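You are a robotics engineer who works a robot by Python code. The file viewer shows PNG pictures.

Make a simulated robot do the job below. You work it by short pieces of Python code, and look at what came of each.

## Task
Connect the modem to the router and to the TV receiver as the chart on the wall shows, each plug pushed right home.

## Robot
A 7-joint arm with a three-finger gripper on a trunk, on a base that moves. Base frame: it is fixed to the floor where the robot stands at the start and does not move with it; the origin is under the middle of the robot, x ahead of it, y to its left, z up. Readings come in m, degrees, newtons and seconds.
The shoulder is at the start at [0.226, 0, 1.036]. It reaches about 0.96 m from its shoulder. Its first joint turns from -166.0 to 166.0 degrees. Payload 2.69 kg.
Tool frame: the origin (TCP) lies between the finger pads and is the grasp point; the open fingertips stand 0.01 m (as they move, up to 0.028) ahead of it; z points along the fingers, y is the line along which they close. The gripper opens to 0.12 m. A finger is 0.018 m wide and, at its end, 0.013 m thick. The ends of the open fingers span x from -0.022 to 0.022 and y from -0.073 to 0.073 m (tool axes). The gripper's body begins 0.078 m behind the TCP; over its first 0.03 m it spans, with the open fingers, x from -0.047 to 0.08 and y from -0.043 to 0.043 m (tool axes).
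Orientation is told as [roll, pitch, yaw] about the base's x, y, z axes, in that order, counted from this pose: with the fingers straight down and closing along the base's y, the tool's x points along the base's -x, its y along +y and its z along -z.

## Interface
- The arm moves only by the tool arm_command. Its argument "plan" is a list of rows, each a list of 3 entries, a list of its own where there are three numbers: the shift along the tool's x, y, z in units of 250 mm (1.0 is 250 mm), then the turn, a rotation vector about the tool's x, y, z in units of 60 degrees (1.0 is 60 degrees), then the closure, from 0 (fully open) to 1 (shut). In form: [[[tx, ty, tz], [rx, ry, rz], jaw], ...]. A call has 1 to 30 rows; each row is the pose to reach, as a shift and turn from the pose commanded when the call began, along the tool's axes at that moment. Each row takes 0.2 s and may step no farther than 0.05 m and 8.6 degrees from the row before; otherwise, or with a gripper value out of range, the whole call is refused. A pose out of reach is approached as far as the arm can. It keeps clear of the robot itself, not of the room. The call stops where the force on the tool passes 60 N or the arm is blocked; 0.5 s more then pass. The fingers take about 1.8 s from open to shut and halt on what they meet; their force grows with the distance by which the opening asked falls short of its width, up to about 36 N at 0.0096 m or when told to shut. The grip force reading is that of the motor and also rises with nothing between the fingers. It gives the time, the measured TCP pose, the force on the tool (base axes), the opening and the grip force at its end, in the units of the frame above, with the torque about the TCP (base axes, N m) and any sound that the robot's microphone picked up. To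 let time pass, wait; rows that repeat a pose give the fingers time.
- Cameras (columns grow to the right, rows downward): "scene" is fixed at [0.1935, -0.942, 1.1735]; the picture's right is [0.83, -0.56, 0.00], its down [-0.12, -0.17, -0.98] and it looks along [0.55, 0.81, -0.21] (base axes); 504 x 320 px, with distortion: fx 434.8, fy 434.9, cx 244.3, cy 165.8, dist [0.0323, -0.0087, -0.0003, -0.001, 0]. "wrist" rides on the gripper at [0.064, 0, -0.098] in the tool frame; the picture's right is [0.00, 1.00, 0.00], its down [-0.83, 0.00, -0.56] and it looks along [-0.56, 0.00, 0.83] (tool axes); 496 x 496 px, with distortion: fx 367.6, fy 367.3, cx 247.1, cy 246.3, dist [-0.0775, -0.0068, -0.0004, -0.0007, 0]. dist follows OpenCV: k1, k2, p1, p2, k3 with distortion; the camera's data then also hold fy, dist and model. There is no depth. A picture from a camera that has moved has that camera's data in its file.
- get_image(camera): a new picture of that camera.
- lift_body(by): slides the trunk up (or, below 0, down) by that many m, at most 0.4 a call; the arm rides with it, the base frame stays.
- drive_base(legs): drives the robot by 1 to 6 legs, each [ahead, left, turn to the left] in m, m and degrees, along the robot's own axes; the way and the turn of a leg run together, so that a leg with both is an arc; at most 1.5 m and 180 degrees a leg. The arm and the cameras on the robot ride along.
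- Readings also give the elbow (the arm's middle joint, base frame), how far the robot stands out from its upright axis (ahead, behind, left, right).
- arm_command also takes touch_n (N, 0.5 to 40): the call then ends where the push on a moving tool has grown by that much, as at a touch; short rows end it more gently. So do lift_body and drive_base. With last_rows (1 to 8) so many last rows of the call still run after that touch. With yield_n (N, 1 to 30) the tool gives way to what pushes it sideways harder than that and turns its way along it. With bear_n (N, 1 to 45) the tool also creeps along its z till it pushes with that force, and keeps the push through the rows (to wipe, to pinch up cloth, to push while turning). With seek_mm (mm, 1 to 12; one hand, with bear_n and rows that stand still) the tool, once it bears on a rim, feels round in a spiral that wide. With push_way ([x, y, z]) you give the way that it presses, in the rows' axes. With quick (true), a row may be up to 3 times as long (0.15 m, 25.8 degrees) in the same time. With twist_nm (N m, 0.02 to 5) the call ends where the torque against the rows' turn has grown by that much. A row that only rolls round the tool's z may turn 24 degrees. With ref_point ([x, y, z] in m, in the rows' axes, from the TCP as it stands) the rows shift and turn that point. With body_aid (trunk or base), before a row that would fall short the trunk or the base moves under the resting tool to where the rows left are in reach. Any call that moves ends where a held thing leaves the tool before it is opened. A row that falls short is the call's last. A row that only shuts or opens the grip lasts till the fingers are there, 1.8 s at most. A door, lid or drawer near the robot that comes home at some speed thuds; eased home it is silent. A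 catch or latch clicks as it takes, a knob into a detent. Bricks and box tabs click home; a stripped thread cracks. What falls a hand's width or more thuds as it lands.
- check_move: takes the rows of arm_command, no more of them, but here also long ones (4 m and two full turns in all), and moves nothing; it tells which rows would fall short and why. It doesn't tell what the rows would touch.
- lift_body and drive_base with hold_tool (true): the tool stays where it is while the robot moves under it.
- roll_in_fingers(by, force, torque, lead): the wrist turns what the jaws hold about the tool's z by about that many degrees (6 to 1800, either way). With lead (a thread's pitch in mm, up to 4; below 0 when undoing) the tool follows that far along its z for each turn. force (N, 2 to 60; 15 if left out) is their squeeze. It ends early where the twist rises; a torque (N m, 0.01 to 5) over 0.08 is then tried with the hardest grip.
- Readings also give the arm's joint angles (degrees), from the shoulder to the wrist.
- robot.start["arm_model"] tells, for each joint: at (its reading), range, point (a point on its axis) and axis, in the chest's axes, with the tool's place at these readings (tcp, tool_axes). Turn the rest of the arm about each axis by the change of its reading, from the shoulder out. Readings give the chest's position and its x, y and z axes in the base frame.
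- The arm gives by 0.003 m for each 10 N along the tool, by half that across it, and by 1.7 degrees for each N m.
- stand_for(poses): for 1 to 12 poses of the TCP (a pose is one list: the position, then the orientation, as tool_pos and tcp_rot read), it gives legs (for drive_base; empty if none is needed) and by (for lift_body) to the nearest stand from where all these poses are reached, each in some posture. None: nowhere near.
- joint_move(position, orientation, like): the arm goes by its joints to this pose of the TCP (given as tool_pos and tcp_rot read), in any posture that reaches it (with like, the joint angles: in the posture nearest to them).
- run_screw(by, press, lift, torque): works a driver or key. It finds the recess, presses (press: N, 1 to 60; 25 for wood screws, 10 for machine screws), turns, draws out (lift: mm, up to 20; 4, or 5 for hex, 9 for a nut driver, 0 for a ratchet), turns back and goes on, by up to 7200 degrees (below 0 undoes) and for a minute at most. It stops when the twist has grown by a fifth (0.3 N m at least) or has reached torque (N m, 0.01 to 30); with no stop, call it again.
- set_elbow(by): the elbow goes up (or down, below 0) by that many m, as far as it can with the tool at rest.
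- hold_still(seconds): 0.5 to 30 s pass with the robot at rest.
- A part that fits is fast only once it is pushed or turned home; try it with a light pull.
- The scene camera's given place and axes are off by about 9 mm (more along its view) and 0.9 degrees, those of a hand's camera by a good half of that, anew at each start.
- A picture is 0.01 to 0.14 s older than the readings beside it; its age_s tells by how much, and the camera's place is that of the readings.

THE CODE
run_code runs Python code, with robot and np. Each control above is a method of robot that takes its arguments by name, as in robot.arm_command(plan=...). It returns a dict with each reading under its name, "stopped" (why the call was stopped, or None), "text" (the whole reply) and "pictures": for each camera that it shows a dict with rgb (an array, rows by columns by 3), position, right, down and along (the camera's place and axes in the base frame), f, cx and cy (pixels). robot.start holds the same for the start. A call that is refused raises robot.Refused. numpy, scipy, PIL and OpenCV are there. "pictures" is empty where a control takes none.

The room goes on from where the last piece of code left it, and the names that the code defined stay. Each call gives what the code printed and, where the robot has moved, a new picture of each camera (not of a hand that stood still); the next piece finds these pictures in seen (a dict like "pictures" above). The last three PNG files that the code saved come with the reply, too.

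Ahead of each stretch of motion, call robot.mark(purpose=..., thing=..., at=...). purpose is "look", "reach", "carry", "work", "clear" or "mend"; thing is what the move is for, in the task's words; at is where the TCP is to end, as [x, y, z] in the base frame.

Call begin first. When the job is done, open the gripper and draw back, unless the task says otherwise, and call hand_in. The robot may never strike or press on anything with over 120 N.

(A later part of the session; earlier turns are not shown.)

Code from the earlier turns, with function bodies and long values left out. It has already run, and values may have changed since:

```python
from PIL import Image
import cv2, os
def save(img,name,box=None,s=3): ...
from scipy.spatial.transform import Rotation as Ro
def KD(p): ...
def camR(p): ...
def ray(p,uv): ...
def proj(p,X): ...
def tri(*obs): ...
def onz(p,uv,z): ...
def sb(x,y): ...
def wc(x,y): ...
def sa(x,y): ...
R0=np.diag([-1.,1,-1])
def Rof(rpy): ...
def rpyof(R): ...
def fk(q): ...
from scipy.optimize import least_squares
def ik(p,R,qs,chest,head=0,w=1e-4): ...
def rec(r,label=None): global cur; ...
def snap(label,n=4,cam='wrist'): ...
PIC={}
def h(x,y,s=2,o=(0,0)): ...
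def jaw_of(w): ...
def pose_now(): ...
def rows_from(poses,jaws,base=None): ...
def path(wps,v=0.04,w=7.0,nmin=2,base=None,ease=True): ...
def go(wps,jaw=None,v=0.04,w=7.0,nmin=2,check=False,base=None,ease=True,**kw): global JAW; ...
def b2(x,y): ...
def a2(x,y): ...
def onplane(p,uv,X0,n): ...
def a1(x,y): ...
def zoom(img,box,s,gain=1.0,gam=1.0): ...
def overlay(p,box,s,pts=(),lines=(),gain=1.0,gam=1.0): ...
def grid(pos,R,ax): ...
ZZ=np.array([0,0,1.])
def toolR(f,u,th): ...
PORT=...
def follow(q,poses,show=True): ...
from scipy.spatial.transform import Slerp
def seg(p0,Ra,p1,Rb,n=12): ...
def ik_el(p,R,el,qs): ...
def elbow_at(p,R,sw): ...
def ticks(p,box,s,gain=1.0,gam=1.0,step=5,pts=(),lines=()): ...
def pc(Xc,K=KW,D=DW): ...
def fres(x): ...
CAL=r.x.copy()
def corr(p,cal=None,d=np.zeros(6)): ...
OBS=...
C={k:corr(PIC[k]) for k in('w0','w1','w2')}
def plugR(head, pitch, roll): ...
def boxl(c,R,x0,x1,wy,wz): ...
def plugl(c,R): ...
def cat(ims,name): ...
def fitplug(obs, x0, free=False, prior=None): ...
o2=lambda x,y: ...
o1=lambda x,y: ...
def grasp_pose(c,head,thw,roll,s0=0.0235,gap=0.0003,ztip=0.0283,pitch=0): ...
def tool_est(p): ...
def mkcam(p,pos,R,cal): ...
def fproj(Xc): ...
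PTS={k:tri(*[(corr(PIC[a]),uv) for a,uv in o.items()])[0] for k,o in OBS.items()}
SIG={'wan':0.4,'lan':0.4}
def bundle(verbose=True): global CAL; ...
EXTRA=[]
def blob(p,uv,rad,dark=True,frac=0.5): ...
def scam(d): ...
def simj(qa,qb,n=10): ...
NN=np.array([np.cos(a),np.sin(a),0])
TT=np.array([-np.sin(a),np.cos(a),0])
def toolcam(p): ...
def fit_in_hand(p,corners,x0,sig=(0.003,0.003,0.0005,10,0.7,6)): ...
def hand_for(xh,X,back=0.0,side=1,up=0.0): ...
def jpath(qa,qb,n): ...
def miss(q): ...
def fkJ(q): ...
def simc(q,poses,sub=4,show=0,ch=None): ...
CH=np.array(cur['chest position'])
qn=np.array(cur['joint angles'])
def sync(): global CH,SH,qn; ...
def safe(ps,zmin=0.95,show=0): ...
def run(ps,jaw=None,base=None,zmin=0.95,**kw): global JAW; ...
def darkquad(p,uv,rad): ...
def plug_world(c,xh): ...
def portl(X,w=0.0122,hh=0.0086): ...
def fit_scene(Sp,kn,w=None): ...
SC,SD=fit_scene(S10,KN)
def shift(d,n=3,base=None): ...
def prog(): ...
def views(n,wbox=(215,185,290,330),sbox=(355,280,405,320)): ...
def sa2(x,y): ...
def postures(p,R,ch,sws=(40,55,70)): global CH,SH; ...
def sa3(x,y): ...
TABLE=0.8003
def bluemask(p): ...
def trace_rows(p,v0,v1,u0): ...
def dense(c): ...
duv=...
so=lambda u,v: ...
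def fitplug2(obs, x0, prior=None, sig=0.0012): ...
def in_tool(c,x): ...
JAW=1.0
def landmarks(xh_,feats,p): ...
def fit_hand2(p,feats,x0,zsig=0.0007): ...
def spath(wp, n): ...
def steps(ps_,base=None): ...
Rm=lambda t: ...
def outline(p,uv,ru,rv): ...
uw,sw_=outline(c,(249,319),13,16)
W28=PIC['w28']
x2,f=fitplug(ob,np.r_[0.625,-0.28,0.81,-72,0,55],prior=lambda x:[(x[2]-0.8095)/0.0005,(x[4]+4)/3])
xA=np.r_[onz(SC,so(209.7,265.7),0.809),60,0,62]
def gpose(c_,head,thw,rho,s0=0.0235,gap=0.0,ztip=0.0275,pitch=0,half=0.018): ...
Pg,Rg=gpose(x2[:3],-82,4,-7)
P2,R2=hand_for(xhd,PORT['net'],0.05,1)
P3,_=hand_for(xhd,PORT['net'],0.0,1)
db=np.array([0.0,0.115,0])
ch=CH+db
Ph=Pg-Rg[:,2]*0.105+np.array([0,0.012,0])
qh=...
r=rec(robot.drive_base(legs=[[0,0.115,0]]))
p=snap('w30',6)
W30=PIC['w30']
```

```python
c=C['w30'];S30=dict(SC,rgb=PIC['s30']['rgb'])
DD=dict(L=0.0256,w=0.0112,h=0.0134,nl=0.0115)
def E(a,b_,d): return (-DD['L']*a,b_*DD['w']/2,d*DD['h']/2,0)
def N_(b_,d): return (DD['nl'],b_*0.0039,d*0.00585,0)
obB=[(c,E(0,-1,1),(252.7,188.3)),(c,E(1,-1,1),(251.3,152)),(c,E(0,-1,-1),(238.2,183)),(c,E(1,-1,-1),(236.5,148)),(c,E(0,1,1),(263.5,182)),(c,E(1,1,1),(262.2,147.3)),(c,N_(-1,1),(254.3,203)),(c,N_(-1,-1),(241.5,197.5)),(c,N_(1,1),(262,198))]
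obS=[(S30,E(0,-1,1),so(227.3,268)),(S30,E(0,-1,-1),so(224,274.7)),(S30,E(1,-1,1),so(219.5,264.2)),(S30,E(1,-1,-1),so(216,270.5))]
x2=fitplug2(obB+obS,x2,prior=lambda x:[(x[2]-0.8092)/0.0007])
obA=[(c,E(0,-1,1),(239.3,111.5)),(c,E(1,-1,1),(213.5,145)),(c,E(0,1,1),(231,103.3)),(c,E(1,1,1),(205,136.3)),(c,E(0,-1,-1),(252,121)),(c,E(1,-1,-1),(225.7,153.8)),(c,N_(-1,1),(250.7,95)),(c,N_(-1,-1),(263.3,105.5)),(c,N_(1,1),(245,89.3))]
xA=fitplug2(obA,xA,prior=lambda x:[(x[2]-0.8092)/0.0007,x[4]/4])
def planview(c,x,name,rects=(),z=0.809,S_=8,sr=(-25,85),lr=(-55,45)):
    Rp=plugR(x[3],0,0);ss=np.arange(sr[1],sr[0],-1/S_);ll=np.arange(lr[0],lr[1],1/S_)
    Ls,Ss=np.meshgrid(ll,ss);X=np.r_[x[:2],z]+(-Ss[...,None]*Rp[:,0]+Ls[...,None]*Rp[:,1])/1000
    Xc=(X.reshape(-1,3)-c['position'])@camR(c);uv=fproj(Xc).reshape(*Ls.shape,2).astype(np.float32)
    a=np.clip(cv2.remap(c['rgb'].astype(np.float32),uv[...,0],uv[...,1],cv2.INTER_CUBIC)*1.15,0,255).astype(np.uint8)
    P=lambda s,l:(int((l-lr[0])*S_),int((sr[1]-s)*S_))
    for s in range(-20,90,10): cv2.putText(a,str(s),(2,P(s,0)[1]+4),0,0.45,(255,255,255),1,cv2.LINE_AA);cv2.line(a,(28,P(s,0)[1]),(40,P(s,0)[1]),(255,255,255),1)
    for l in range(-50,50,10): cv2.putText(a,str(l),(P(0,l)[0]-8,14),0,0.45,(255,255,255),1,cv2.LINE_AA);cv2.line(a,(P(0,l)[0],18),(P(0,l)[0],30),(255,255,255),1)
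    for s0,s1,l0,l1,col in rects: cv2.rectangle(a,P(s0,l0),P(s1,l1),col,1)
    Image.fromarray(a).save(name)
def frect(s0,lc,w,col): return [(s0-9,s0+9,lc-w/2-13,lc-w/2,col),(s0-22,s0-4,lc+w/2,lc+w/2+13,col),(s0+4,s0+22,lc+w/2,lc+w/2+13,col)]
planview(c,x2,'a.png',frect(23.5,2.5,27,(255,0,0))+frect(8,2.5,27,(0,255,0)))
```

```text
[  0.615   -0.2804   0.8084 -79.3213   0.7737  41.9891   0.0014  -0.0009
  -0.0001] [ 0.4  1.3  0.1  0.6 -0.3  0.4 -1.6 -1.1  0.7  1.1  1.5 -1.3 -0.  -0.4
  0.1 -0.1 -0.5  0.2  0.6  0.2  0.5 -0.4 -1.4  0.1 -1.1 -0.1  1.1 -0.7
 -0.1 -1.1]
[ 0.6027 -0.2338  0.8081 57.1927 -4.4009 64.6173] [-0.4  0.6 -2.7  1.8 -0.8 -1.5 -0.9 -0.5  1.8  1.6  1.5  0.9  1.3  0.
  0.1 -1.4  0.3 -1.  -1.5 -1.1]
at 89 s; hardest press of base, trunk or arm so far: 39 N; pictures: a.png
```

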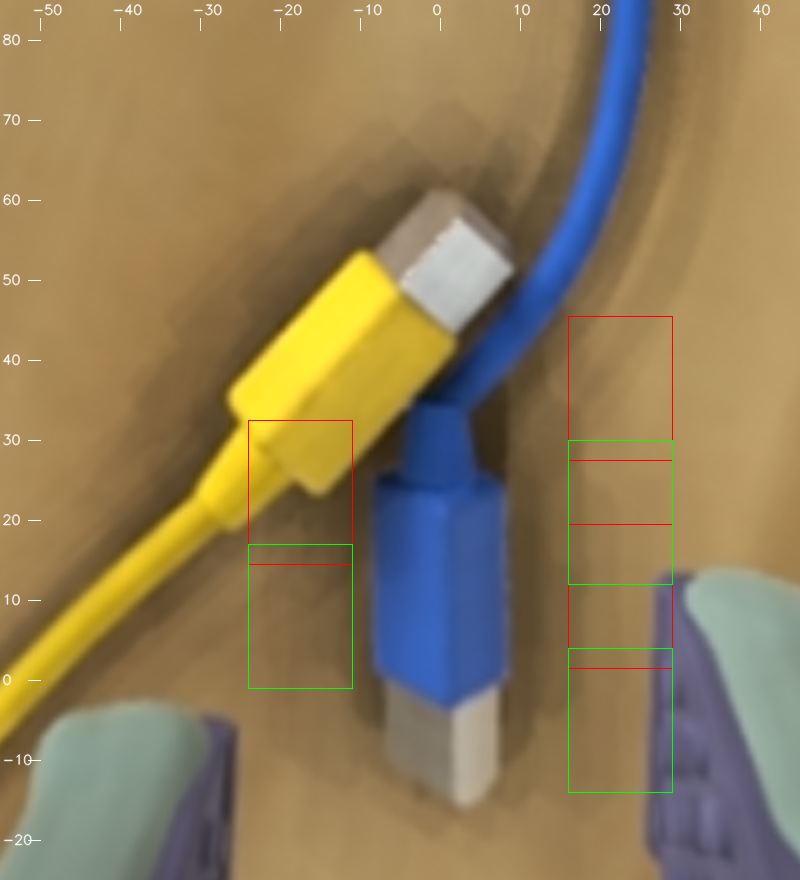

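```python
Rp=plugR(x2[3],0,0)
Pg,Rg=gpose(x2[:3]+Rp[:,1]*0.0007,x2[3],8.5,-7,s0=0.024,gap=0.0008)
Pd=Pg+Rp[:,0]*0.0185
base=(c['tp'],c['tR']);print(Pg,rpyof(Rg))
robot.mark(purpose='reach',thing='blue cable plug',at=Pg.round(4).tolist())
ps_=spath([base,(Pd+ZZ*0.025,Rg)],5);steps(ps_,base)
r=run(ps_,jaw=jaw_of(0.0245),base=base)
p=snap('w31',6);c=C['w31']=mkcam(p,*tool_est(p),CAL)
def edges(x):
    R=plugR(*x[3:]);f=lambda l:x[:3]+R@np.array(l[:3])
    return [[f(E(0,b_,d)),f(E(1,b_,d))] for b_ in(-1,1) for d in(-1,1)]+[[f(E(a,*k)) for k in[(-1,-1),(-1,1),(1,1),(1,-1),(-1,-1)]] for a in(0,1)]+[[f((0,)+N_(b_,d)[1:3]),f(N_(b_,d))] for b_ in(-1,1) for d in(-1,1)]
b=(170,50,310,240)
cat([ticks(p,b,5,1.3,0.85),overlay(c,b,5,(),edges(x2)+edges(xA),1.3,0.85)],'a.png')
```

```text
[ 0.6077 -0.2532  0.8316] [  7.077   -8.4362 -80.3647]
max step 0.02 1.2
min elbow z 1.135, max elbow x,y 0.654 0.125, min wrist z 1.088, err 0.0000 margins [129.  15.  62.   7.  77.  31.  17.] end [-31. 106.  85. 140.  87.  77. 150.]
{'stopped': None, 'clock': 90.9, 'tool_pos': [0.6093, -0.2748, 0.8557], 'tcp_rot': [7.0, -8.3, -80.4], 'ft_force': [-0.6, -0.1, 0.3], 'moment': [0.0, 0.0, 0.0], 'grip_width': 0.0241, 'grip_force': 0.1, 'joint angles': [-30.1, 102.3, 84.3, 139.4, 87.9, 80.7, 149.3], 'elbow': [0.6629, 0.1059, 1.1165]}
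["joints allow a turn about the tool's z of: [20.0, -320.0]", 'hardest press of base, trunk or arm so far: 39 N', 'stops so far: 3']
at 91 s; hardest press of base, trunk or arm so far: 39 N; pictures: scene, wrist, a.png
```

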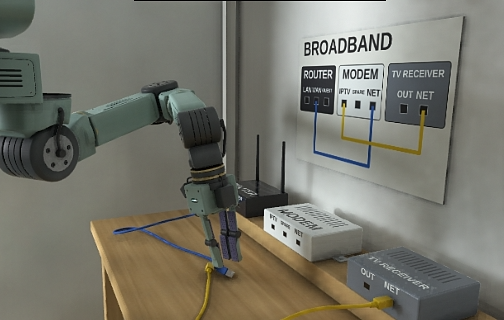

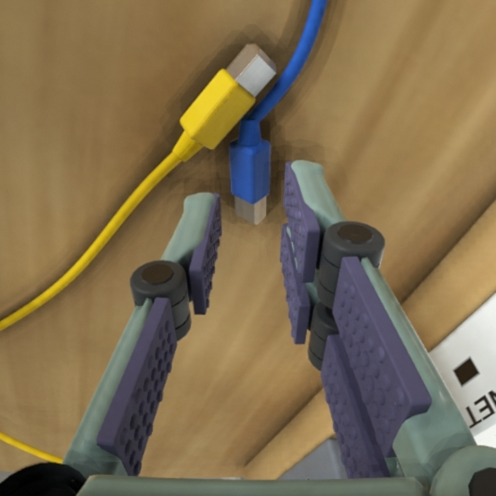

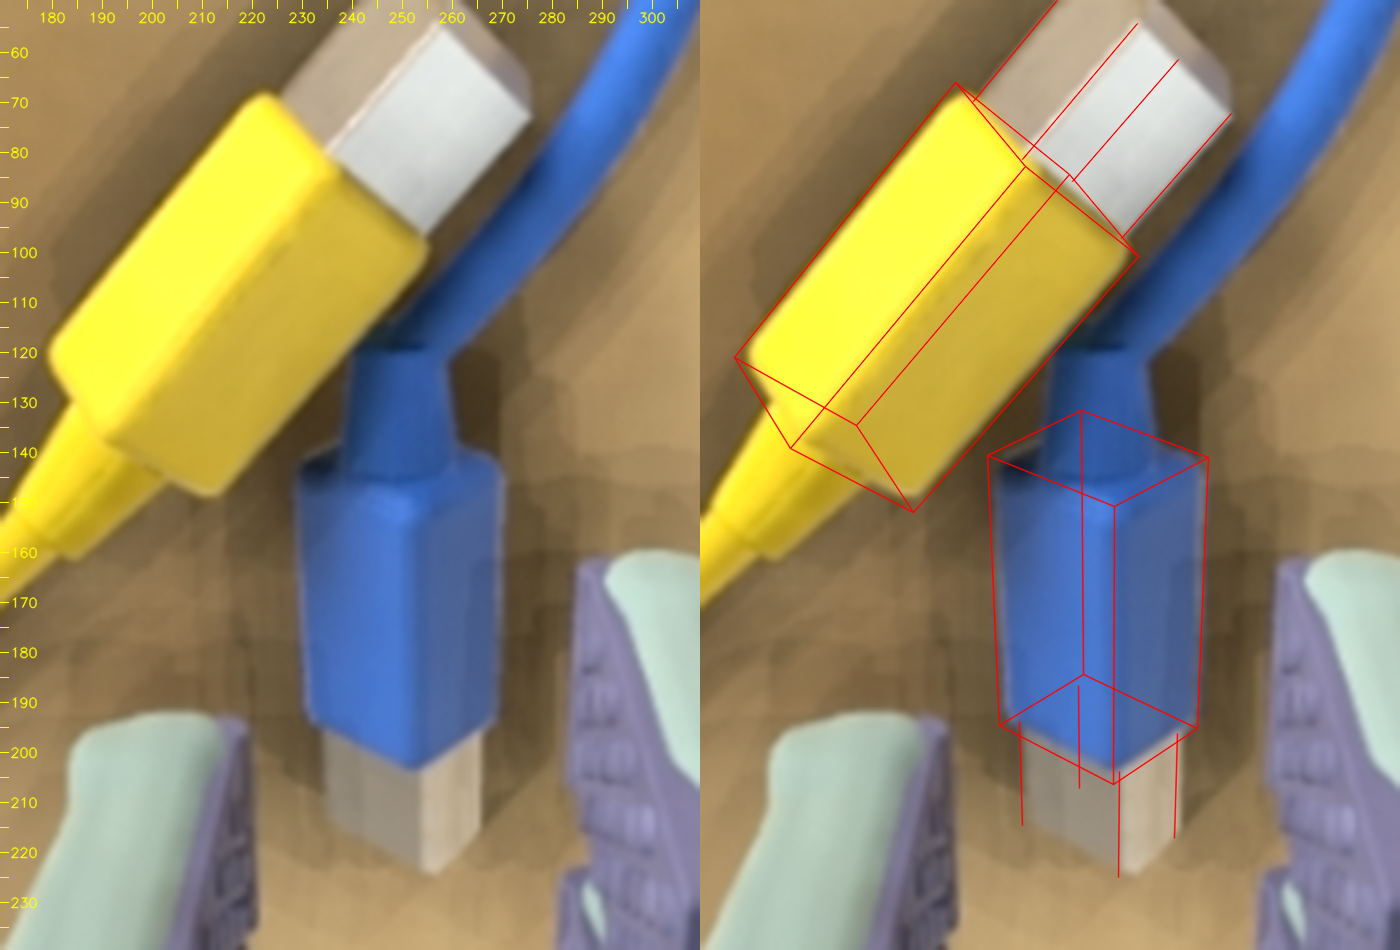

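```python
DD.update(L=0.0244,w=0.0106,h=0.0128)
ob31=[(c,E(0,-1,1),(252.3,204)),(c,E(1,-1,1),(251.3,153.5)),(c,E(0,-1,-1),(231,193.8)),(c,E(1,-1,-1),(228.8,143.5)),(c,E(0,1,1),(269.2,193.3)),(c,E(1,1,1),(270.3,142.5)),(c,N_(-1,1),(254,224)),(c,N_(-1,-1),(234.7,214)),(c,N_(1,1),(266.2,214.5))]
ob30=[(C['w30'],E(*k),uv) for k,uv in[((0,-1,1),(252.7,188.3)),((1,-1,1),(251.3,152)),((0,-1,-1),(238.2,183)),((1,-1,-1),(236.5,148)),((0,1,1),(263.5,182)),((1,1,1),(262.2,147.3))]]
x2=fitplug2(ob31+ob30,x2,prior=lambda x:[(x[2]-0.8088)/0.0007])
Rp=plugR(x2[3],0,0);base=(c['tp'],c['tR'])
Pg,_=gpose(x2[:3]+Rp[:,1]*0.0005,x2[3],8.5,-7,s0=0.0238,gap=0.0010);Rg=c['tR']
Pd=Pg+Rp[:,0]*0.018
print(Pg,in_tool(dict(tp=Pg,tR=Rg),x2))
ps_=[(Pd+ZZ*z+Rp[:,0]*f,Rg) for z,f in[(0.018,0.001),(0.011,0.001),(0.006,0),(0.002,-0.001),(0.0003,-0.004),(0,-0.009),(0,-0.013),(0,-0.016),(0,-0.018)]]
r=run(ps_,base=base,touch_n=4)
p=snap('w32',6);c=C['w32']=mkcam(p,*tool_est(p),CAL)
b=(160,110,320,310)
cat([ticks(p,b,4,1.3,0.85),overlay(c,b,4,(),edges(x2),1.3,0.85)],'a.png')
```

```text
[  0.6153  -0.2797   0.8084 -78.2975  -0.3035  41.8205  -0.0003   0.0005
   0.0005] [ 0.9  1.4  1.5 -1.2 -0.  -0.3 -1.4 -1.3 -0.6  1.  -0.6  0.5  0.4 -0.4
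  0.8 -1.1 -1.2  1.8  0.7 -0.6 -0.5  2.   1.  -1.2 -1.   0.5  0.1 -0.9
 -0.1 -0.1 -0.3  0.4  0.5 -0.5]
[ 0.6073 -0.2529  0.8318] [ 0.0241  0.0001 -0.0273  1.0901 -8.7194 48.5981]
min elbow z 1.104, max elbow x,y 0.663 0.126, min wrist z 1.063, err 0.0000 margins [130.  22.  59.   4.  72.  35.  22.] end [-34. 101.  88. 143.  92.  79. 150.]
{'stopped': None, 'clock': 93.1, 'tool_pos': [0.6107, -0.2521, 0.8334], 'tcp_rot': [6.9, -8.3, -80.4], 'ft_force': [-0.2, -0.3, -0.3], 'moment': [-0.02, 0.01, 0.02], 'grip_width': 0.0241, 'grip_force': 0.1, 'joint angles': [-34.1, 100.8, 87.7, 142.3, 91.8, 78.9, 150.4], 'elbow': [0.651, 0.1267, 1.1032]}
["joints allow a turn about the tool's z of: [20.0, -320.0]", 'hardest press of base, trunk or arm so far: 39 N', 'stops so far: 3']
at 93 s; hardest press of base, trunk or arm so far: 39 N; pictures: scene, wrist, a.png
```

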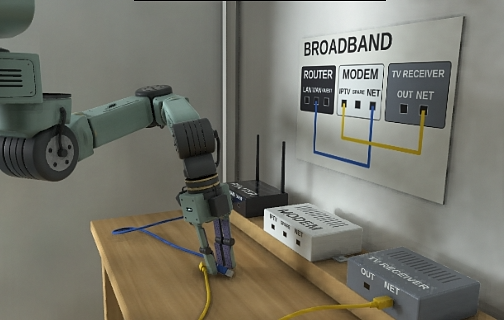

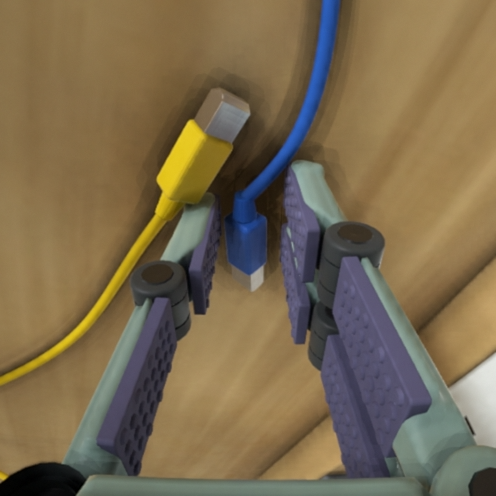

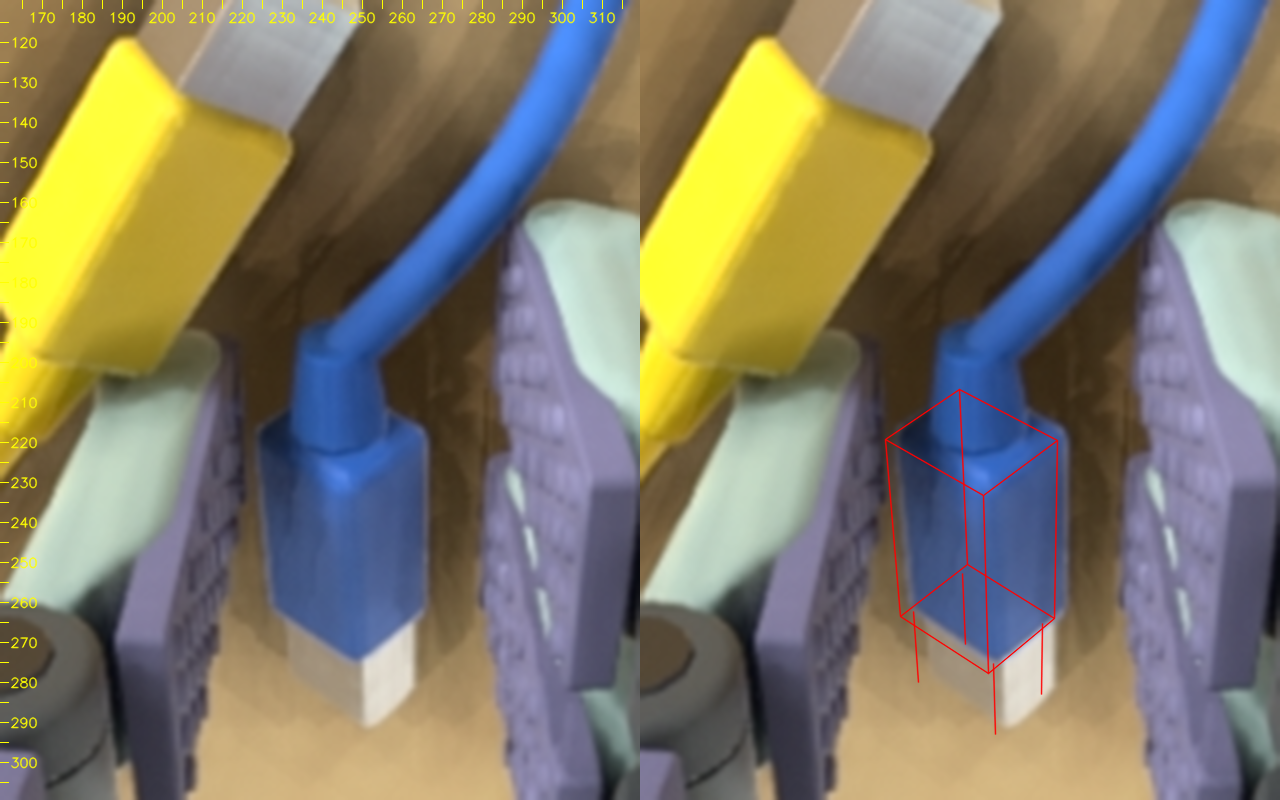

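```python
ct=toolcam(p)
ob32=[(ct,E(0,-1,1),(249.3,275.3)),(ct,E(1,-1,1),(245,231.5)),(ct,E(0,-1,-1),(227.3,261.5)),(ct,E(1,-1,-1),(223.7,217)),(ct,E(0,1,1),(265.8,261.5)),(ct,E(1,1,1),(266,217.3)),(ct,N_(-1,1),(250.3,291.5)),(ct,N_(-1,-1),(232,278.5)),(ct,N_(1,1),(263.2,280))]
x0_=in_tool(c,x2);print(x0_)
xi=fitplug2(ob32,x0_,prior=lambda x:[(x[2]-x0_[2])/0.001])
Rh=plugR(*xi[3:])
for xx,yy in[(-0.022,0.009),(-0.004,0.009),(-0.009,-0.009),(0.009,-0.009)]:
    X=R0@np.array([xx,yy,0.0275])-xi[:3];print(xx,'s',round(-X@Rh[:,0]*1e3,1),'tip above axis',round((plugR(xi[3],xi[4],0).T@X)[2]*1e3,1))
print([round((c['tp']+c['tR']@[a,b_,0.0275])[2]-TABLE,4) for a,b_ in[(0.022,0.012),(0.009,-0.012),(0.009,-0.019)]])
```

```text
[ 0.0243 -0.0031 -0.0284  1.0713 -8.7534 48.5282]
[ 0.0234 -0.0019 -0.0288  2.2144 -9.15   46.7094] [-0.8  0.7  2.3 -0.6  0.  -0.6 -2.  -0.1  0.   0.8 -0.8  0.3  1.2 -0.9
  0.5 -1.3 -0.4  1.6 -0.4]
-0.022 s 1.2 tip above axis 1.1
-0.004 s 19.0 tip above axis -1.8
-0.009 s 14.7 tip above axis -1.1
0.009 s 32.5 tip above axis -4.0
[np.float64(0.0041), np.float64(0.0031), np.float64(0.0023)]
at 93 s; hardest press of base, trunk or arm so far: 39 N; pictures: none, as the robot has not moved
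```

```python
d=c['tR']@np.array([0.0013,-0.0012,0])-ZZ*0.0015
base=(c['tp'],c['tR'])
ps_=[(base[0]+d,base[1])]*2
r=run(ps_,jaw=[JAW,1.0],base=base)
p=snap('w33',6);c=C['w33']=mkcam(p,*tool_est(p),CAL)
ticks(p,(205,170,300,305),8,1.5,0.8).save('a.png')
```

```text
min elbow z 1.103, max elbow x,y 0.653 0.128, min wrist z 1.063, err 0.0000 margins [130.  23.  59.   4.  72.  36.  22.] end [-34. 101.  88. 143.  92.  79. 150.]
{'stopped': None, 'clock': 94.3, 'tool_pos': [0.6081, -0.2506, 0.8326], 'tcp_rot': [6.9, -8.3, -80.5], 'ft_force': [-0.1, 0.1, -0.3], 'moment': [0.0, -0.01, 0.0], 'grip_width': 0.0141, 'grip_force': 35.9, 'joint angles': [-34.4, 100.8, 87.8, 142.7, 92.0, 78.9, 150.3], 'elbow': [0.6507, 0.132, 1.1031]}
["joints allow a turn about the tool's z of: [20.0, -320.0]", 'hardest press of base, trunk or arm so far: 39 N', 'stops so far: 3']
at 94 s; hardest press of base, trunk or arm so far: 39 N; pictures: scene, wrist, a.png
```

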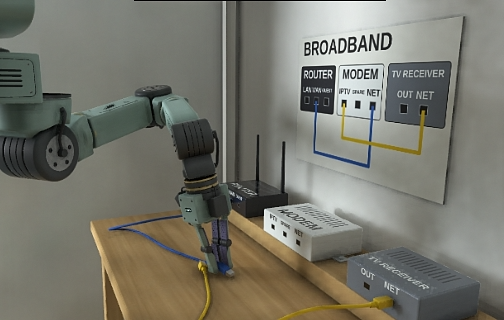

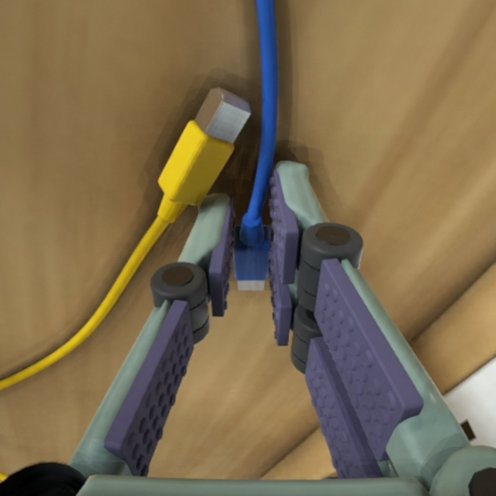

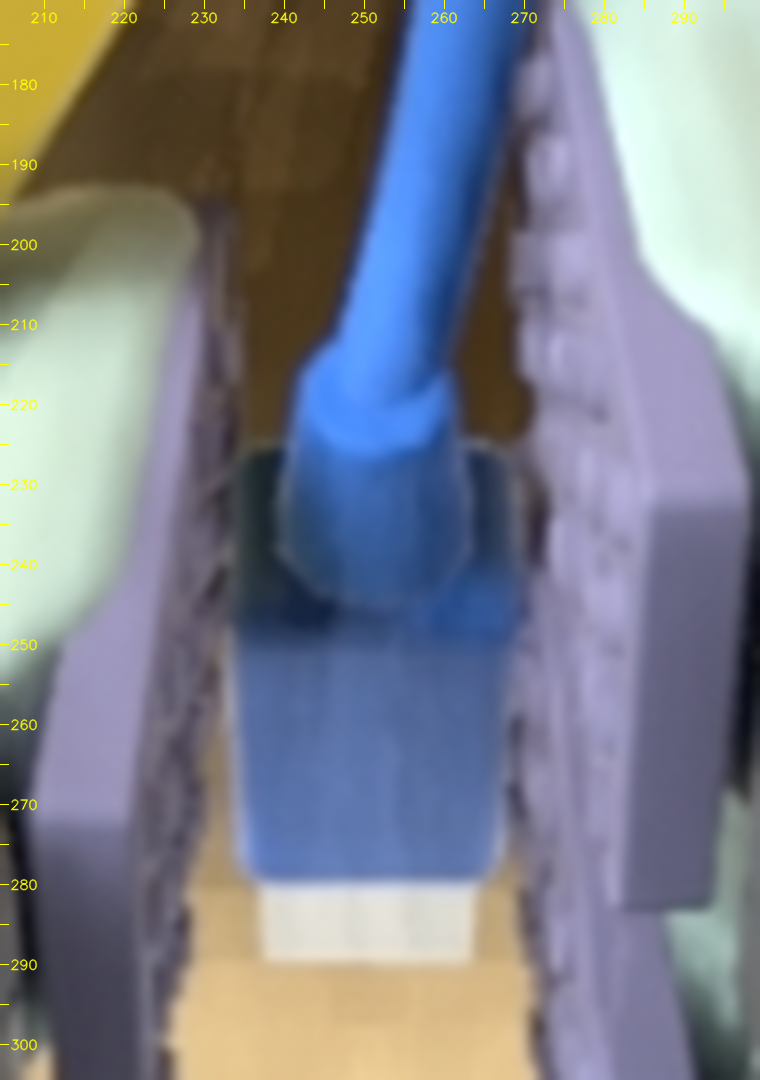

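```python
LMW=dict(front=(-0.0001,0,0.0052),back=(-0.0254,0,0.0056),low=(-0.0248,0,-0.0052),sr=(-0.0348,0,0),srb=(-0.0255,0,0.0045),tipR=(0.0113,-0.00585,0.004),tipL=(0.0113,0.00585,0.004))
def fit_hand3(p,feats,x0,zsig=0.003,extra=None):
    c_=toolcam(p);x0=np.array(x0,float)
    def f(x):
        R=plugR(*x[3:]);return np.r_[np.concatenate([(proj(c_,x[:3]+R@np.array(LMW[k]))[0]-uv)/(1.0 if k in('back','low','sr') else 0.4) for k,uv in feats.items()]),(x[2]-x0[2])/zsig,(x[5]-x0[5])/3,extra(x) if extra else []]
    r=least_squares(f,x0,x_scale=[1e-3]*3+[1]*3);print(r.x,r.fun.round(1));return r.x
FB=dict(front=(250.7,279.7),back=(251.3,249.5),low=(251.5,224.7),sr=(251.5,219),srb=(251.3,244.8),tipR=(237.4,289.8),tipL=(263.8,289.6))
xw=fit_hand3(p,FB,[0.027,0,-0.029,0,-25,0])
s=snap('s33',10,'scene');S33=dict(SC,rgb=s['rgb'])
def plugw(c_,R): return boxl(c_,R,-0.0255,0,0.014,0.012)+boxl(c_,R,0,0.012,0.0117,0.008)
cw,Rw=plug_world(c,xw);print(cw,cw[2]-TABLE,Rw[:,0])
for xx in(-0.022,-0.004,-0.009,0.009):
    X=plugR(*xw[3:]).T@(R0@np.array([xx,0,0.0272])-xw[:3]);print(xx,'s',round(-X[0]*1e3,1),'tip above axis',round(X[2]*1e3,1))
sh=np.array([duv[0]*0.0019*0.83,-duv[0]*0.0019*0.56,0])
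cat([overlay(c,(215,195,290,305),7,(),plugw(cw,Rw),1.5,0.8),overlay(S33,(205,250,245,290),18,(),plugw(cw+sh,Rw),1.4,0.85)],'a.png')
```

```text
[  0.0257  -0.0001  -0.0263  -0.215  -22.3678   0.7079] [ 0.2  0.5  0.  -1.9 -0.3  0.1 -0.   0.5  0.   0.4  0.3 -0.4 -0.4  0.1
  0.9  0.2]
[ 0.6162 -0.2788  0.8106] 0.010268305218437579 [ 0.2021 -0.9491 -0.2415]
-0.022 s 3.1 tip above axis -2.2
-0.004 s 19.8 tip above axis -9.1
-0.009 s 15.1 tip above axis -7.2
0.009 s 31.8 tip above axis -14.0
at 94 s; hardest press of base, trunk or arm so far: 39 N; pictures: a.png
```

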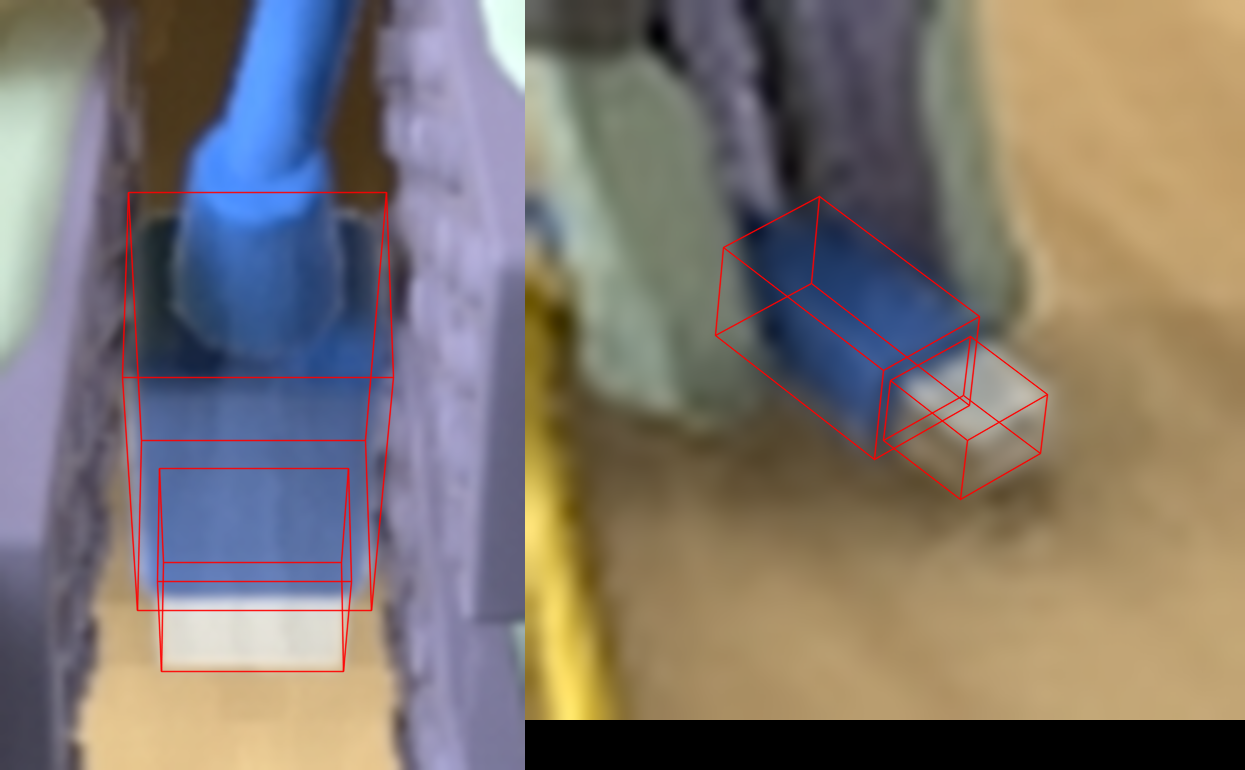

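```python
def hand_flat(xh_,X,back=0.0,up=0.0):
    Rp=np.array([NN,TT,ZZ]).T;Rh=R0.T@plugR(*xh_[3:]);R=Rp@Rh.T
    return X-NN*back+ZZ*up-R@(R0.T@xh_[:3]),R
P2,R2=hand_flat(xw,PORT['net'],0.05);print(P2,rpyof(R2))
base=(c['tp'],c['tR']);pos,R=base
sl=Slerp([0,1],Ro.from_matrix([R,R2]));Rm=lambda t:sl(t).as_matrix()
ps_=spath([base,(pos+[0.008,-0.006,0.05],Rm(0.04)),(np.array([0.64,-0.29,0.93]),Rm(0.4)),(np.array([0.652,-0.322,0.915]),Rm(0.88)),(P2,R2)],16)
steps(ps_,base)
robot.mark(purpose='carry',thing='blue cable plug to modem NET',at=P2.round(4).tolist())
r=run(ps_,base=base,zmin=0.98)
p=snap('w34',6);s=snap('s34',10,'scene');c=C['w34']=mkcam(p,*tool_est(p),CAL);S34=dict(SC,rgb=s['rgb'])
cw,Rw=plug_world(c,xw);PL=sum([portl(PORT[k]) for k in('net','spare','iptv')],[])
cat([ticks(c,(205,200,300,360),5,1.0,1.0,lines=plugw(cw,Rw)+PL),ticks(S34,(245,215,310,265),12,1.2,0.9,lines=plugw(cw,Rw)+PL)],'a.png')
```

```text
[ 0.6538 -0.3283  0.8787] [  0.677  -22.3687  -9.0588]
max step 0.022 5.8
min elbow z 1.114, max elbow x,y 0.665 0.130, min wrist z 1.085, err 0.0000 margins [129.   9.  57.   5.  71.  32.  22.] end [-17. 114.  90. 131.  93.  81.  72.]
{'stopped': None, 'clock': 98.0, 'tool_pos': [0.6546, -0.3295, 0.8776], 'tcp_rot': [0.8, -22.6, -9.1], 'ft_force': [0.1, 0.0, -1.0], 'moment': [0.01, 0.05, -0.06], 'grip_width': 0.0141, 'grip_force': 36.1, 'joint angles': [-16.2, 105.3, 86.8, 131.5, 98.0, 89.5, 72.7], 'elbow': [0.6816, 0.0204, 1.1384]}
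["joints allow a turn about the tool's z of: [100.0, -250.0]", 'hardest press of base, trunk or arm so far: 39 N', 'stops so far: 3']
at 98 s; hardest press of base, trunk or arm so far: 39 N; pictures: scene, wrist, a.png
```

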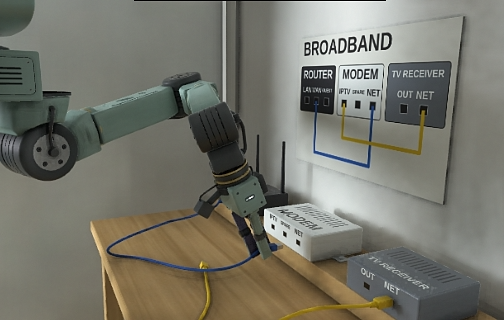

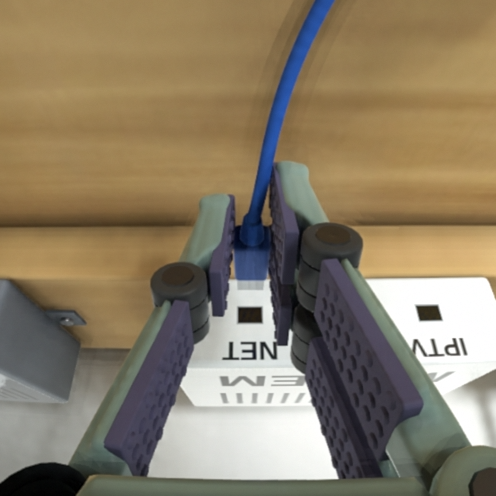

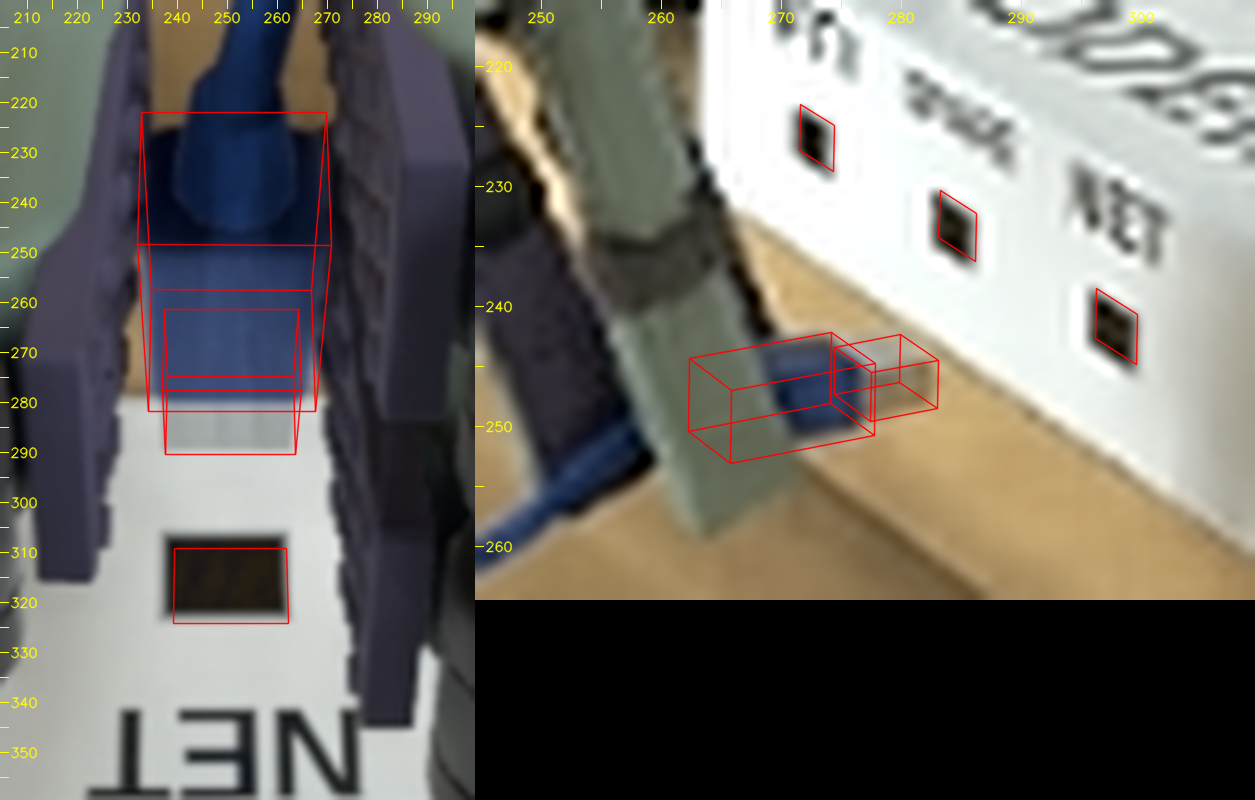

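```python
OBS['net']['w34']=darkquad(p,(250,314),18)[0];OBS['iptv']['w34']=darkquad(p,(429,312),19)[0];print(OBS['net'],OBS['iptv'])
for k in('net','iptv','spare'): PTS[k]=PORT[k].copy();SIG[k]=0.4
OBS['wan']['w23']=uw;OBS['lan']['w23']=(248.18,401.88)
OBS['lan']['w28']=blob(W28,(446,343),20,False,0.35)
EXTRA[:]=[lambda P,cams:[(P[k][2]-P['wan'][2])/0.0003 for k in('net','iptv','spare','tv','lan')],
          lambda P,cams:(P['net']+P['iptv']-2*P['spare'])/0.0003]
bundle()
c=C['w34'];cw,Rw=plug_world(c,xw);d=PTS['net']-cw;print('port from plug',d@NN,d@TT,d[2]);print(Rw);print(PTS['iptv']-PTS['net'])
```

```text
{'w28': (np.float64(255.94273879142298), np.float64(88.89016812865498)), 'w6': (np.float64(153.38860765519868), np.float64(252.46120033007492)), 'w34': (np.float64(249.4995951518809), np.float64(314.65883373566686))} {'w28': (np.float64(286.1637643129771), np.float64(127.59609573791349)), 'w34': (np.float64(428.41207540296875), np.float64(312.57434432201075))}
rms 1.0315211476422212 max 6.488923525334505 cam [ 0.0722  0.0007 -0.0984] [-1.0575 -0.8887 -0.6649] ztip [0.0094 0.027  0.0264 0.0002] dims [0.025  0.0119 0.0121]
w0 [-0.1  0.6 -0.3] [0.09 0.02 0.02]
w1 [0.2 1.1 1. ] [ 0.11 -0.05 -0.07]
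w10 [ 0.  -0.   1.4] [-0.01 -0.03 -0.  ]
w17 [-1.1  0.4 -0.6] [ 0.02  0.04 -0.01]
w18 [-0.5 -0.7  0.5] [-0.02 -0.   -0.02]
w2 [ 1.9 -1.1  0.9] [ 0.03 -0.04 -0.09]
w23 [ 0.  -0.4  1.2] [ 0.06 -0.05 -0.  ]
w28 [-5.2  0.4 -5.8] [-0.46  0.49  0.22]
w3 [ 2.5 -1.4  0.6] [-0.01 -0.03 -0.09]
w34 [-0.3  1.4  1. ] [-0.02 -0.02  0.07]
w4 [ 2.9 -0.9  0.8] [-0.   -0.   -0.06]
w6 [-0.3  0.5 -0.7] [0.02 0.02 0.  ]
w9 [-0.   0.  -0.2] [0.   0.01 0.  ]
{'wan': array([ 0.7906, -0.0272,  0.8656]), 'lan': array([0.7981, 0.0176, 0.8659]), 'shT': array([0.8146, 0.1001, 0.8417]), 'shB': array([0.8141, 0.0998, 0.8033]), 'rBL': array([0.8055, 0.0554, 0.844 ]), 'tv': array([ 0.6953, -0.5788,  0.8655]), 'net': array([ 0.7371, -0.3405,  0.8656]), 'iptv': array([ 0.7513, -0.2426,  0.8651]), 'spare': array([ 0.7442, -0.2916,  0.8654])}
{'B': array([ 0.7111, -0.0866,  0.8095, 52.9463,  1.8538, 10.934 ])}
port from plug 0.04984508109544635 -0.0003940440066054055 0.0017230310579053887
[[ 0.9878  0.1559 -0.0045]
 [-0.1559  0.9878 -0.0009]
 [ 0.0043  0.0016  1.    ]]
[ 0.0142  0.0979 -0.0005]
at 98 s; hardest press of base, trunk or arm so far: 39 N; pictures: none, as the robot has not moved
```

```python
print(OBS['lan']['w28'])
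ticks(W28,(425,320,470,365),10,1.5,0.8).save('a.png')
del OBS['lan']['w28']
bundle()
for k,o in OBS.items(): print(k,{a:(proj(C[a],PTS[k])[0]-uv).round(1).tolist() for a,uv in o.items()})
c=C['w34'];xw=fit_hand3(PIC['w33'],FB,[0.027,0,-0.029,0,-25,0]);cw,Rw=plug_world(c,xw);d=PTS['net']-cw;print('port from plug',d@NN,d@TT,d[2]);print(PTS['iptv']-PTS['net'])
```

```text
(429.89529299352427, 355.43404307697443)
rms 0.4086907523498888 max 1.6869933166098448 cam [ 0.0708 -0.0005 -0.099 ] [-0.3659 -0.4141 -0.4047] ztip [0.0094 0.0274 0.0268 0.0002] dims [0.0249 0.0119 0.0121]
w0 [ 0.1 -0.5  0.3] [-0.04 -0.03 -0.05]
w1 [ 0.1 -0.2  0.6] [-0.05 -0.01  0.01]
w10 [-0.3 -0.3  0. ] [-0.   -0.   -0.01]
w17 [-0.3  0.6 -0.6] [0.02 0.02 0.01]
w18 [ 0.3 -0.5  0.5] [-0.02 -0.02 -0.01]
w2 [ 0.2  0.6 -0.3] [0.03 0.01 0.03]
w23 [-0.1 -0.4 -0.8] [ 0.    0.02 -0.01]
w28 [-0.1  0.2 -0.8] [ 0.09  0.02 -0.01]
w3 [-0.1  0.1  0.1] [-0.   -0.02 -0.01]
w34 [0.2 0.  0.4] [ 0.   -0.01 -0.  ]
w4 [-0.1  0.4  0.4] [ 0.01 -0.02  0.01]
w6 [-0.2 -0.3  0. ] [-0.01  0.   -0.01]
w9 [ 0.3  0.3 -0.1] [0.01 0.   0.02]
{'wan': array([ 0.7871, -0.0263,  0.8636]), 'lan': array([0.7942, 0.018 , 0.8636]), 'shT': array([0.8109, 0.1007, 0.8388]), 'shB': array([0.81  , 0.1006, 0.8003]), 'rBL': array([0.8018, 0.056 , 0.8414]), 'tv': array([ 0.6981, -0.5831,  0.8636]), 'net': array([ 0.7382, -0.3418,  0.8636]), 'iptv': array([ 0.7537, -0.2432,  0.8636]), 'spare': array([ 0.7459, -0.2925,  0.8636])}
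{'B': array([ 0.7078, -0.0856,  0.8089, 53.1802,  1.298 , 10.377 ])}
wan {'w0': [-0.1, -0.2], 'w1': [-0.2, 0.6], 'w2': [0.1, -0.1], 'w3': [0.1, 0.1], 'w4': [0.0, -0.0], 'w23': [0.0, 0.0]}
lan {'w0': [-0.1, 0.3], 'w1': [0.2, -0.2], 'w2': [-0.1, 0.0], 'w3': [0.0, -0.0], 'w4': [0.0, 0.1], 'w23': [0.1, -0.1]}
shT {'w0': [-0.4, 0.2], 'w1': [0.4, -0.6], 'w2': [0.4, 0.3], 'w3': [-0.7, -0.2]}
shB {'w0': [0.1, -0.0], 'w1': [-0.2, -0.2], 'w2': [0.2, 0.4], 'w3': [-0.3, -0.3]}
rBL {'w0': [0.5, -0.1], 'w1': [-0.2, 0.2], 'w2': [-0.0, -0.6], 'w3': [-0.1, 0.5]}
tv {'w9': [0.0, 0.0], 'w10': [-0.0, -0.0]}
iptv {'w28': [0.0, -0.0], 'w34': [-0.0, 0.0]}
spare {'w28': [0.1, 0.0], 'w17': [-0.0, -0.1], 'w18': [0.0, 0.1]}
net {'w28': [0.1, -0.0], 'w6': [-0.0, -0.0], 'w34': [0.0, 0.0]}
[  0.0259  -0.      -0.0259  -0.0828 -22.203    0.5621] [ 0.2  0.5  0.  -1.9 -0.3  0.1 -0.   0.5  0.   0.4  0.4 -0.4 -0.5  0.1
  1.   0.2]
port from plug 0.05039560380801496 -0.00020298695497514567 -0.00020266778648203587
[ 0.0154  0.0986 -0.    ]
at 98 s; hardest press of base, trunk or arm so far: 39 N; pictures: a.png
```

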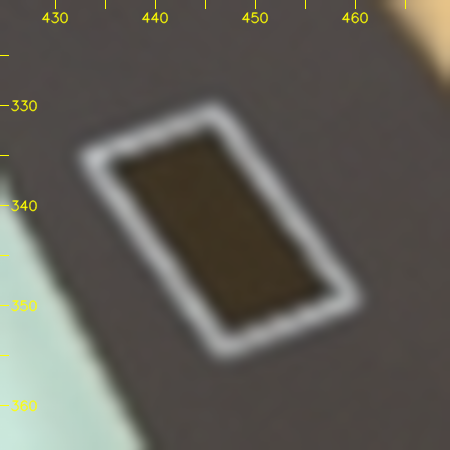

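```python
base=(c['tp'],c['tR']);dd=d-NN*0.0168
robot.mark(purpose='work',thing='blue cable plug into modem NET',at=(base[0]+d).round(4).tolist())
r=run(shift(dd,4,base),base=base)
p=snap('w35',6);s=snap('s35',8,'scene');c=C['w35']=mkcam(p,*tool_est(p),CAL);cw,Rw=plug_world(c,xw)
cat([ticks(p,(222,255,280,325),10,1.0,1),ticks(s,(275,226,310,256),20,1.0,1)],'a.png')
ui=darkquad(p,(455,282),22)[0];print(ui)
```

```text
min elbow z 1.131, max elbow x,y 0.684 0.027, min wrist z 1.095, err 0.0000 margins [147.  19.  59.  16.  65.  26.  94.] end [-17. 105.  88. 127.  99.  88.  78.]
{'stopped': None, 'clock': 99.0, 'tool_pos': [0.6866, -0.3337, 0.8767], 'tcp_rot': [0.8, -22.6, -9.1], 'ft_force': [-0.3, 0.1, 1.1], 'moment': [0.0, -0.03, -0.04], 'grip_width': 0.0141, 'grip_force': 35.6, 'joint angles': [-17.0, 104.6, 87.3, 126.7, 98.7, 88.6, 78.2], 'elbow': [0.6831, 0.0272, 1.1274]}
["joints allow a turn about the tool's z of: [90.0, -250.0]", 'hardest press of base, trunk or arm so far: 39 N', 'stops so far: 3']
(np.float64(457.2927815902401), np.float64(288.0017045253041))
at 99 s; hardest press of base, trunk or arm so far: 39 N; pictures: scene, wrist, a.png
```

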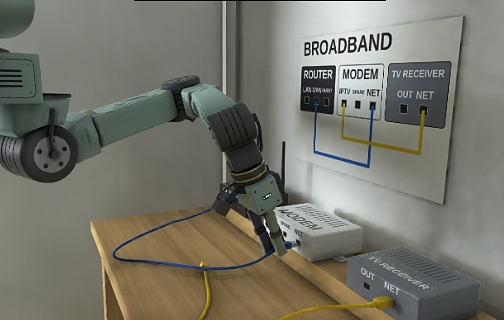

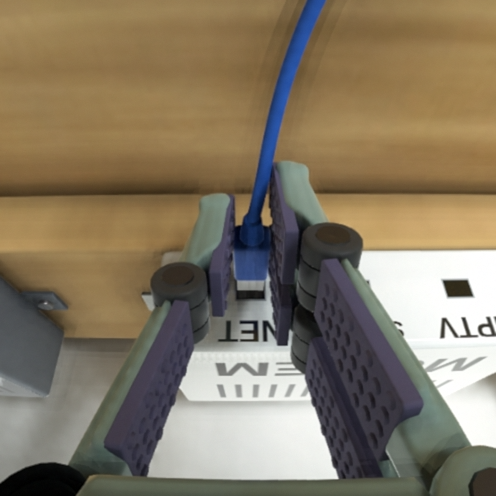

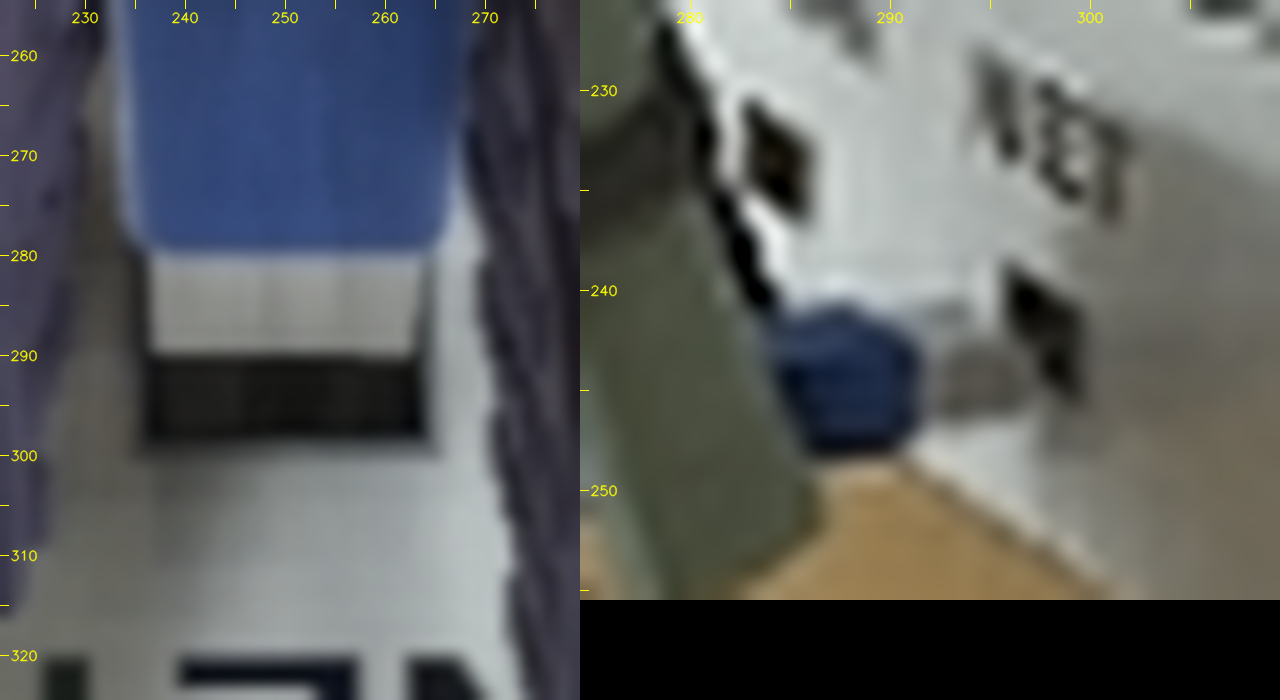

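```python
base=(c['tp'],c['tR']);p0,Rb=base
off=ZZ*0.0007
ps_=[(p0+off+NN*d_,Rb) for d_ in(0.001,0.003,0.005,0.007,0.009,0.011,0.013,0.015,0.017)]
r=run(ps_,base=base,touch_n=8)
prog();views('36',(215,200,290,330),(268,222,318,262));
```

```text
min elbow z 1.125, max elbow x,y 0.684 0.028, min wrist z 1.095, err 0.0000 margins [147.  19.  59.  20.  65.  26.  91.] end [-17. 104.  88. 124.  99.  88.  81.]
{'stopped': "stopped in row 9: the force on the tool changed by as much as was asked; the commanded pose now lies on the row's line, as far along as the tool got", 'clock': 101.4, 'tool_pos': [0.699, -0.3362, 0.8777], 'tcp_rot': [0.8, -22.3, -9.3], 'ft_force': [-0.8, 0.3, 0.4], 'moment': [-0.05, 0.02, -0.05], 'grip_width': 0.0141, 'grip_force': 35.6, 'joint angles': [-17.2, 104.5, 87.4, 124.8, 98.5, 88.1, 80.3], 'elbow': [0.6817, 0.03, 1.1274]}
["joints allow a turn about the tool's z of: [90.0, -260.0]", 'hardest press of base, trunk or arm so far: 39 N', 'stops so far: 3', "stopped in row 9: the force on the tool changed by as much as was asked; the commanded pose now lies on the row's line, as far along as the tool got"]
moved fwd,left,up [12.  -0.1  1.3] F [-0.8  0.2  0.4]
at 101 s; hardest press of base, trunk or arm so far: 39 N; pictures: scene, wrist, a.png
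```

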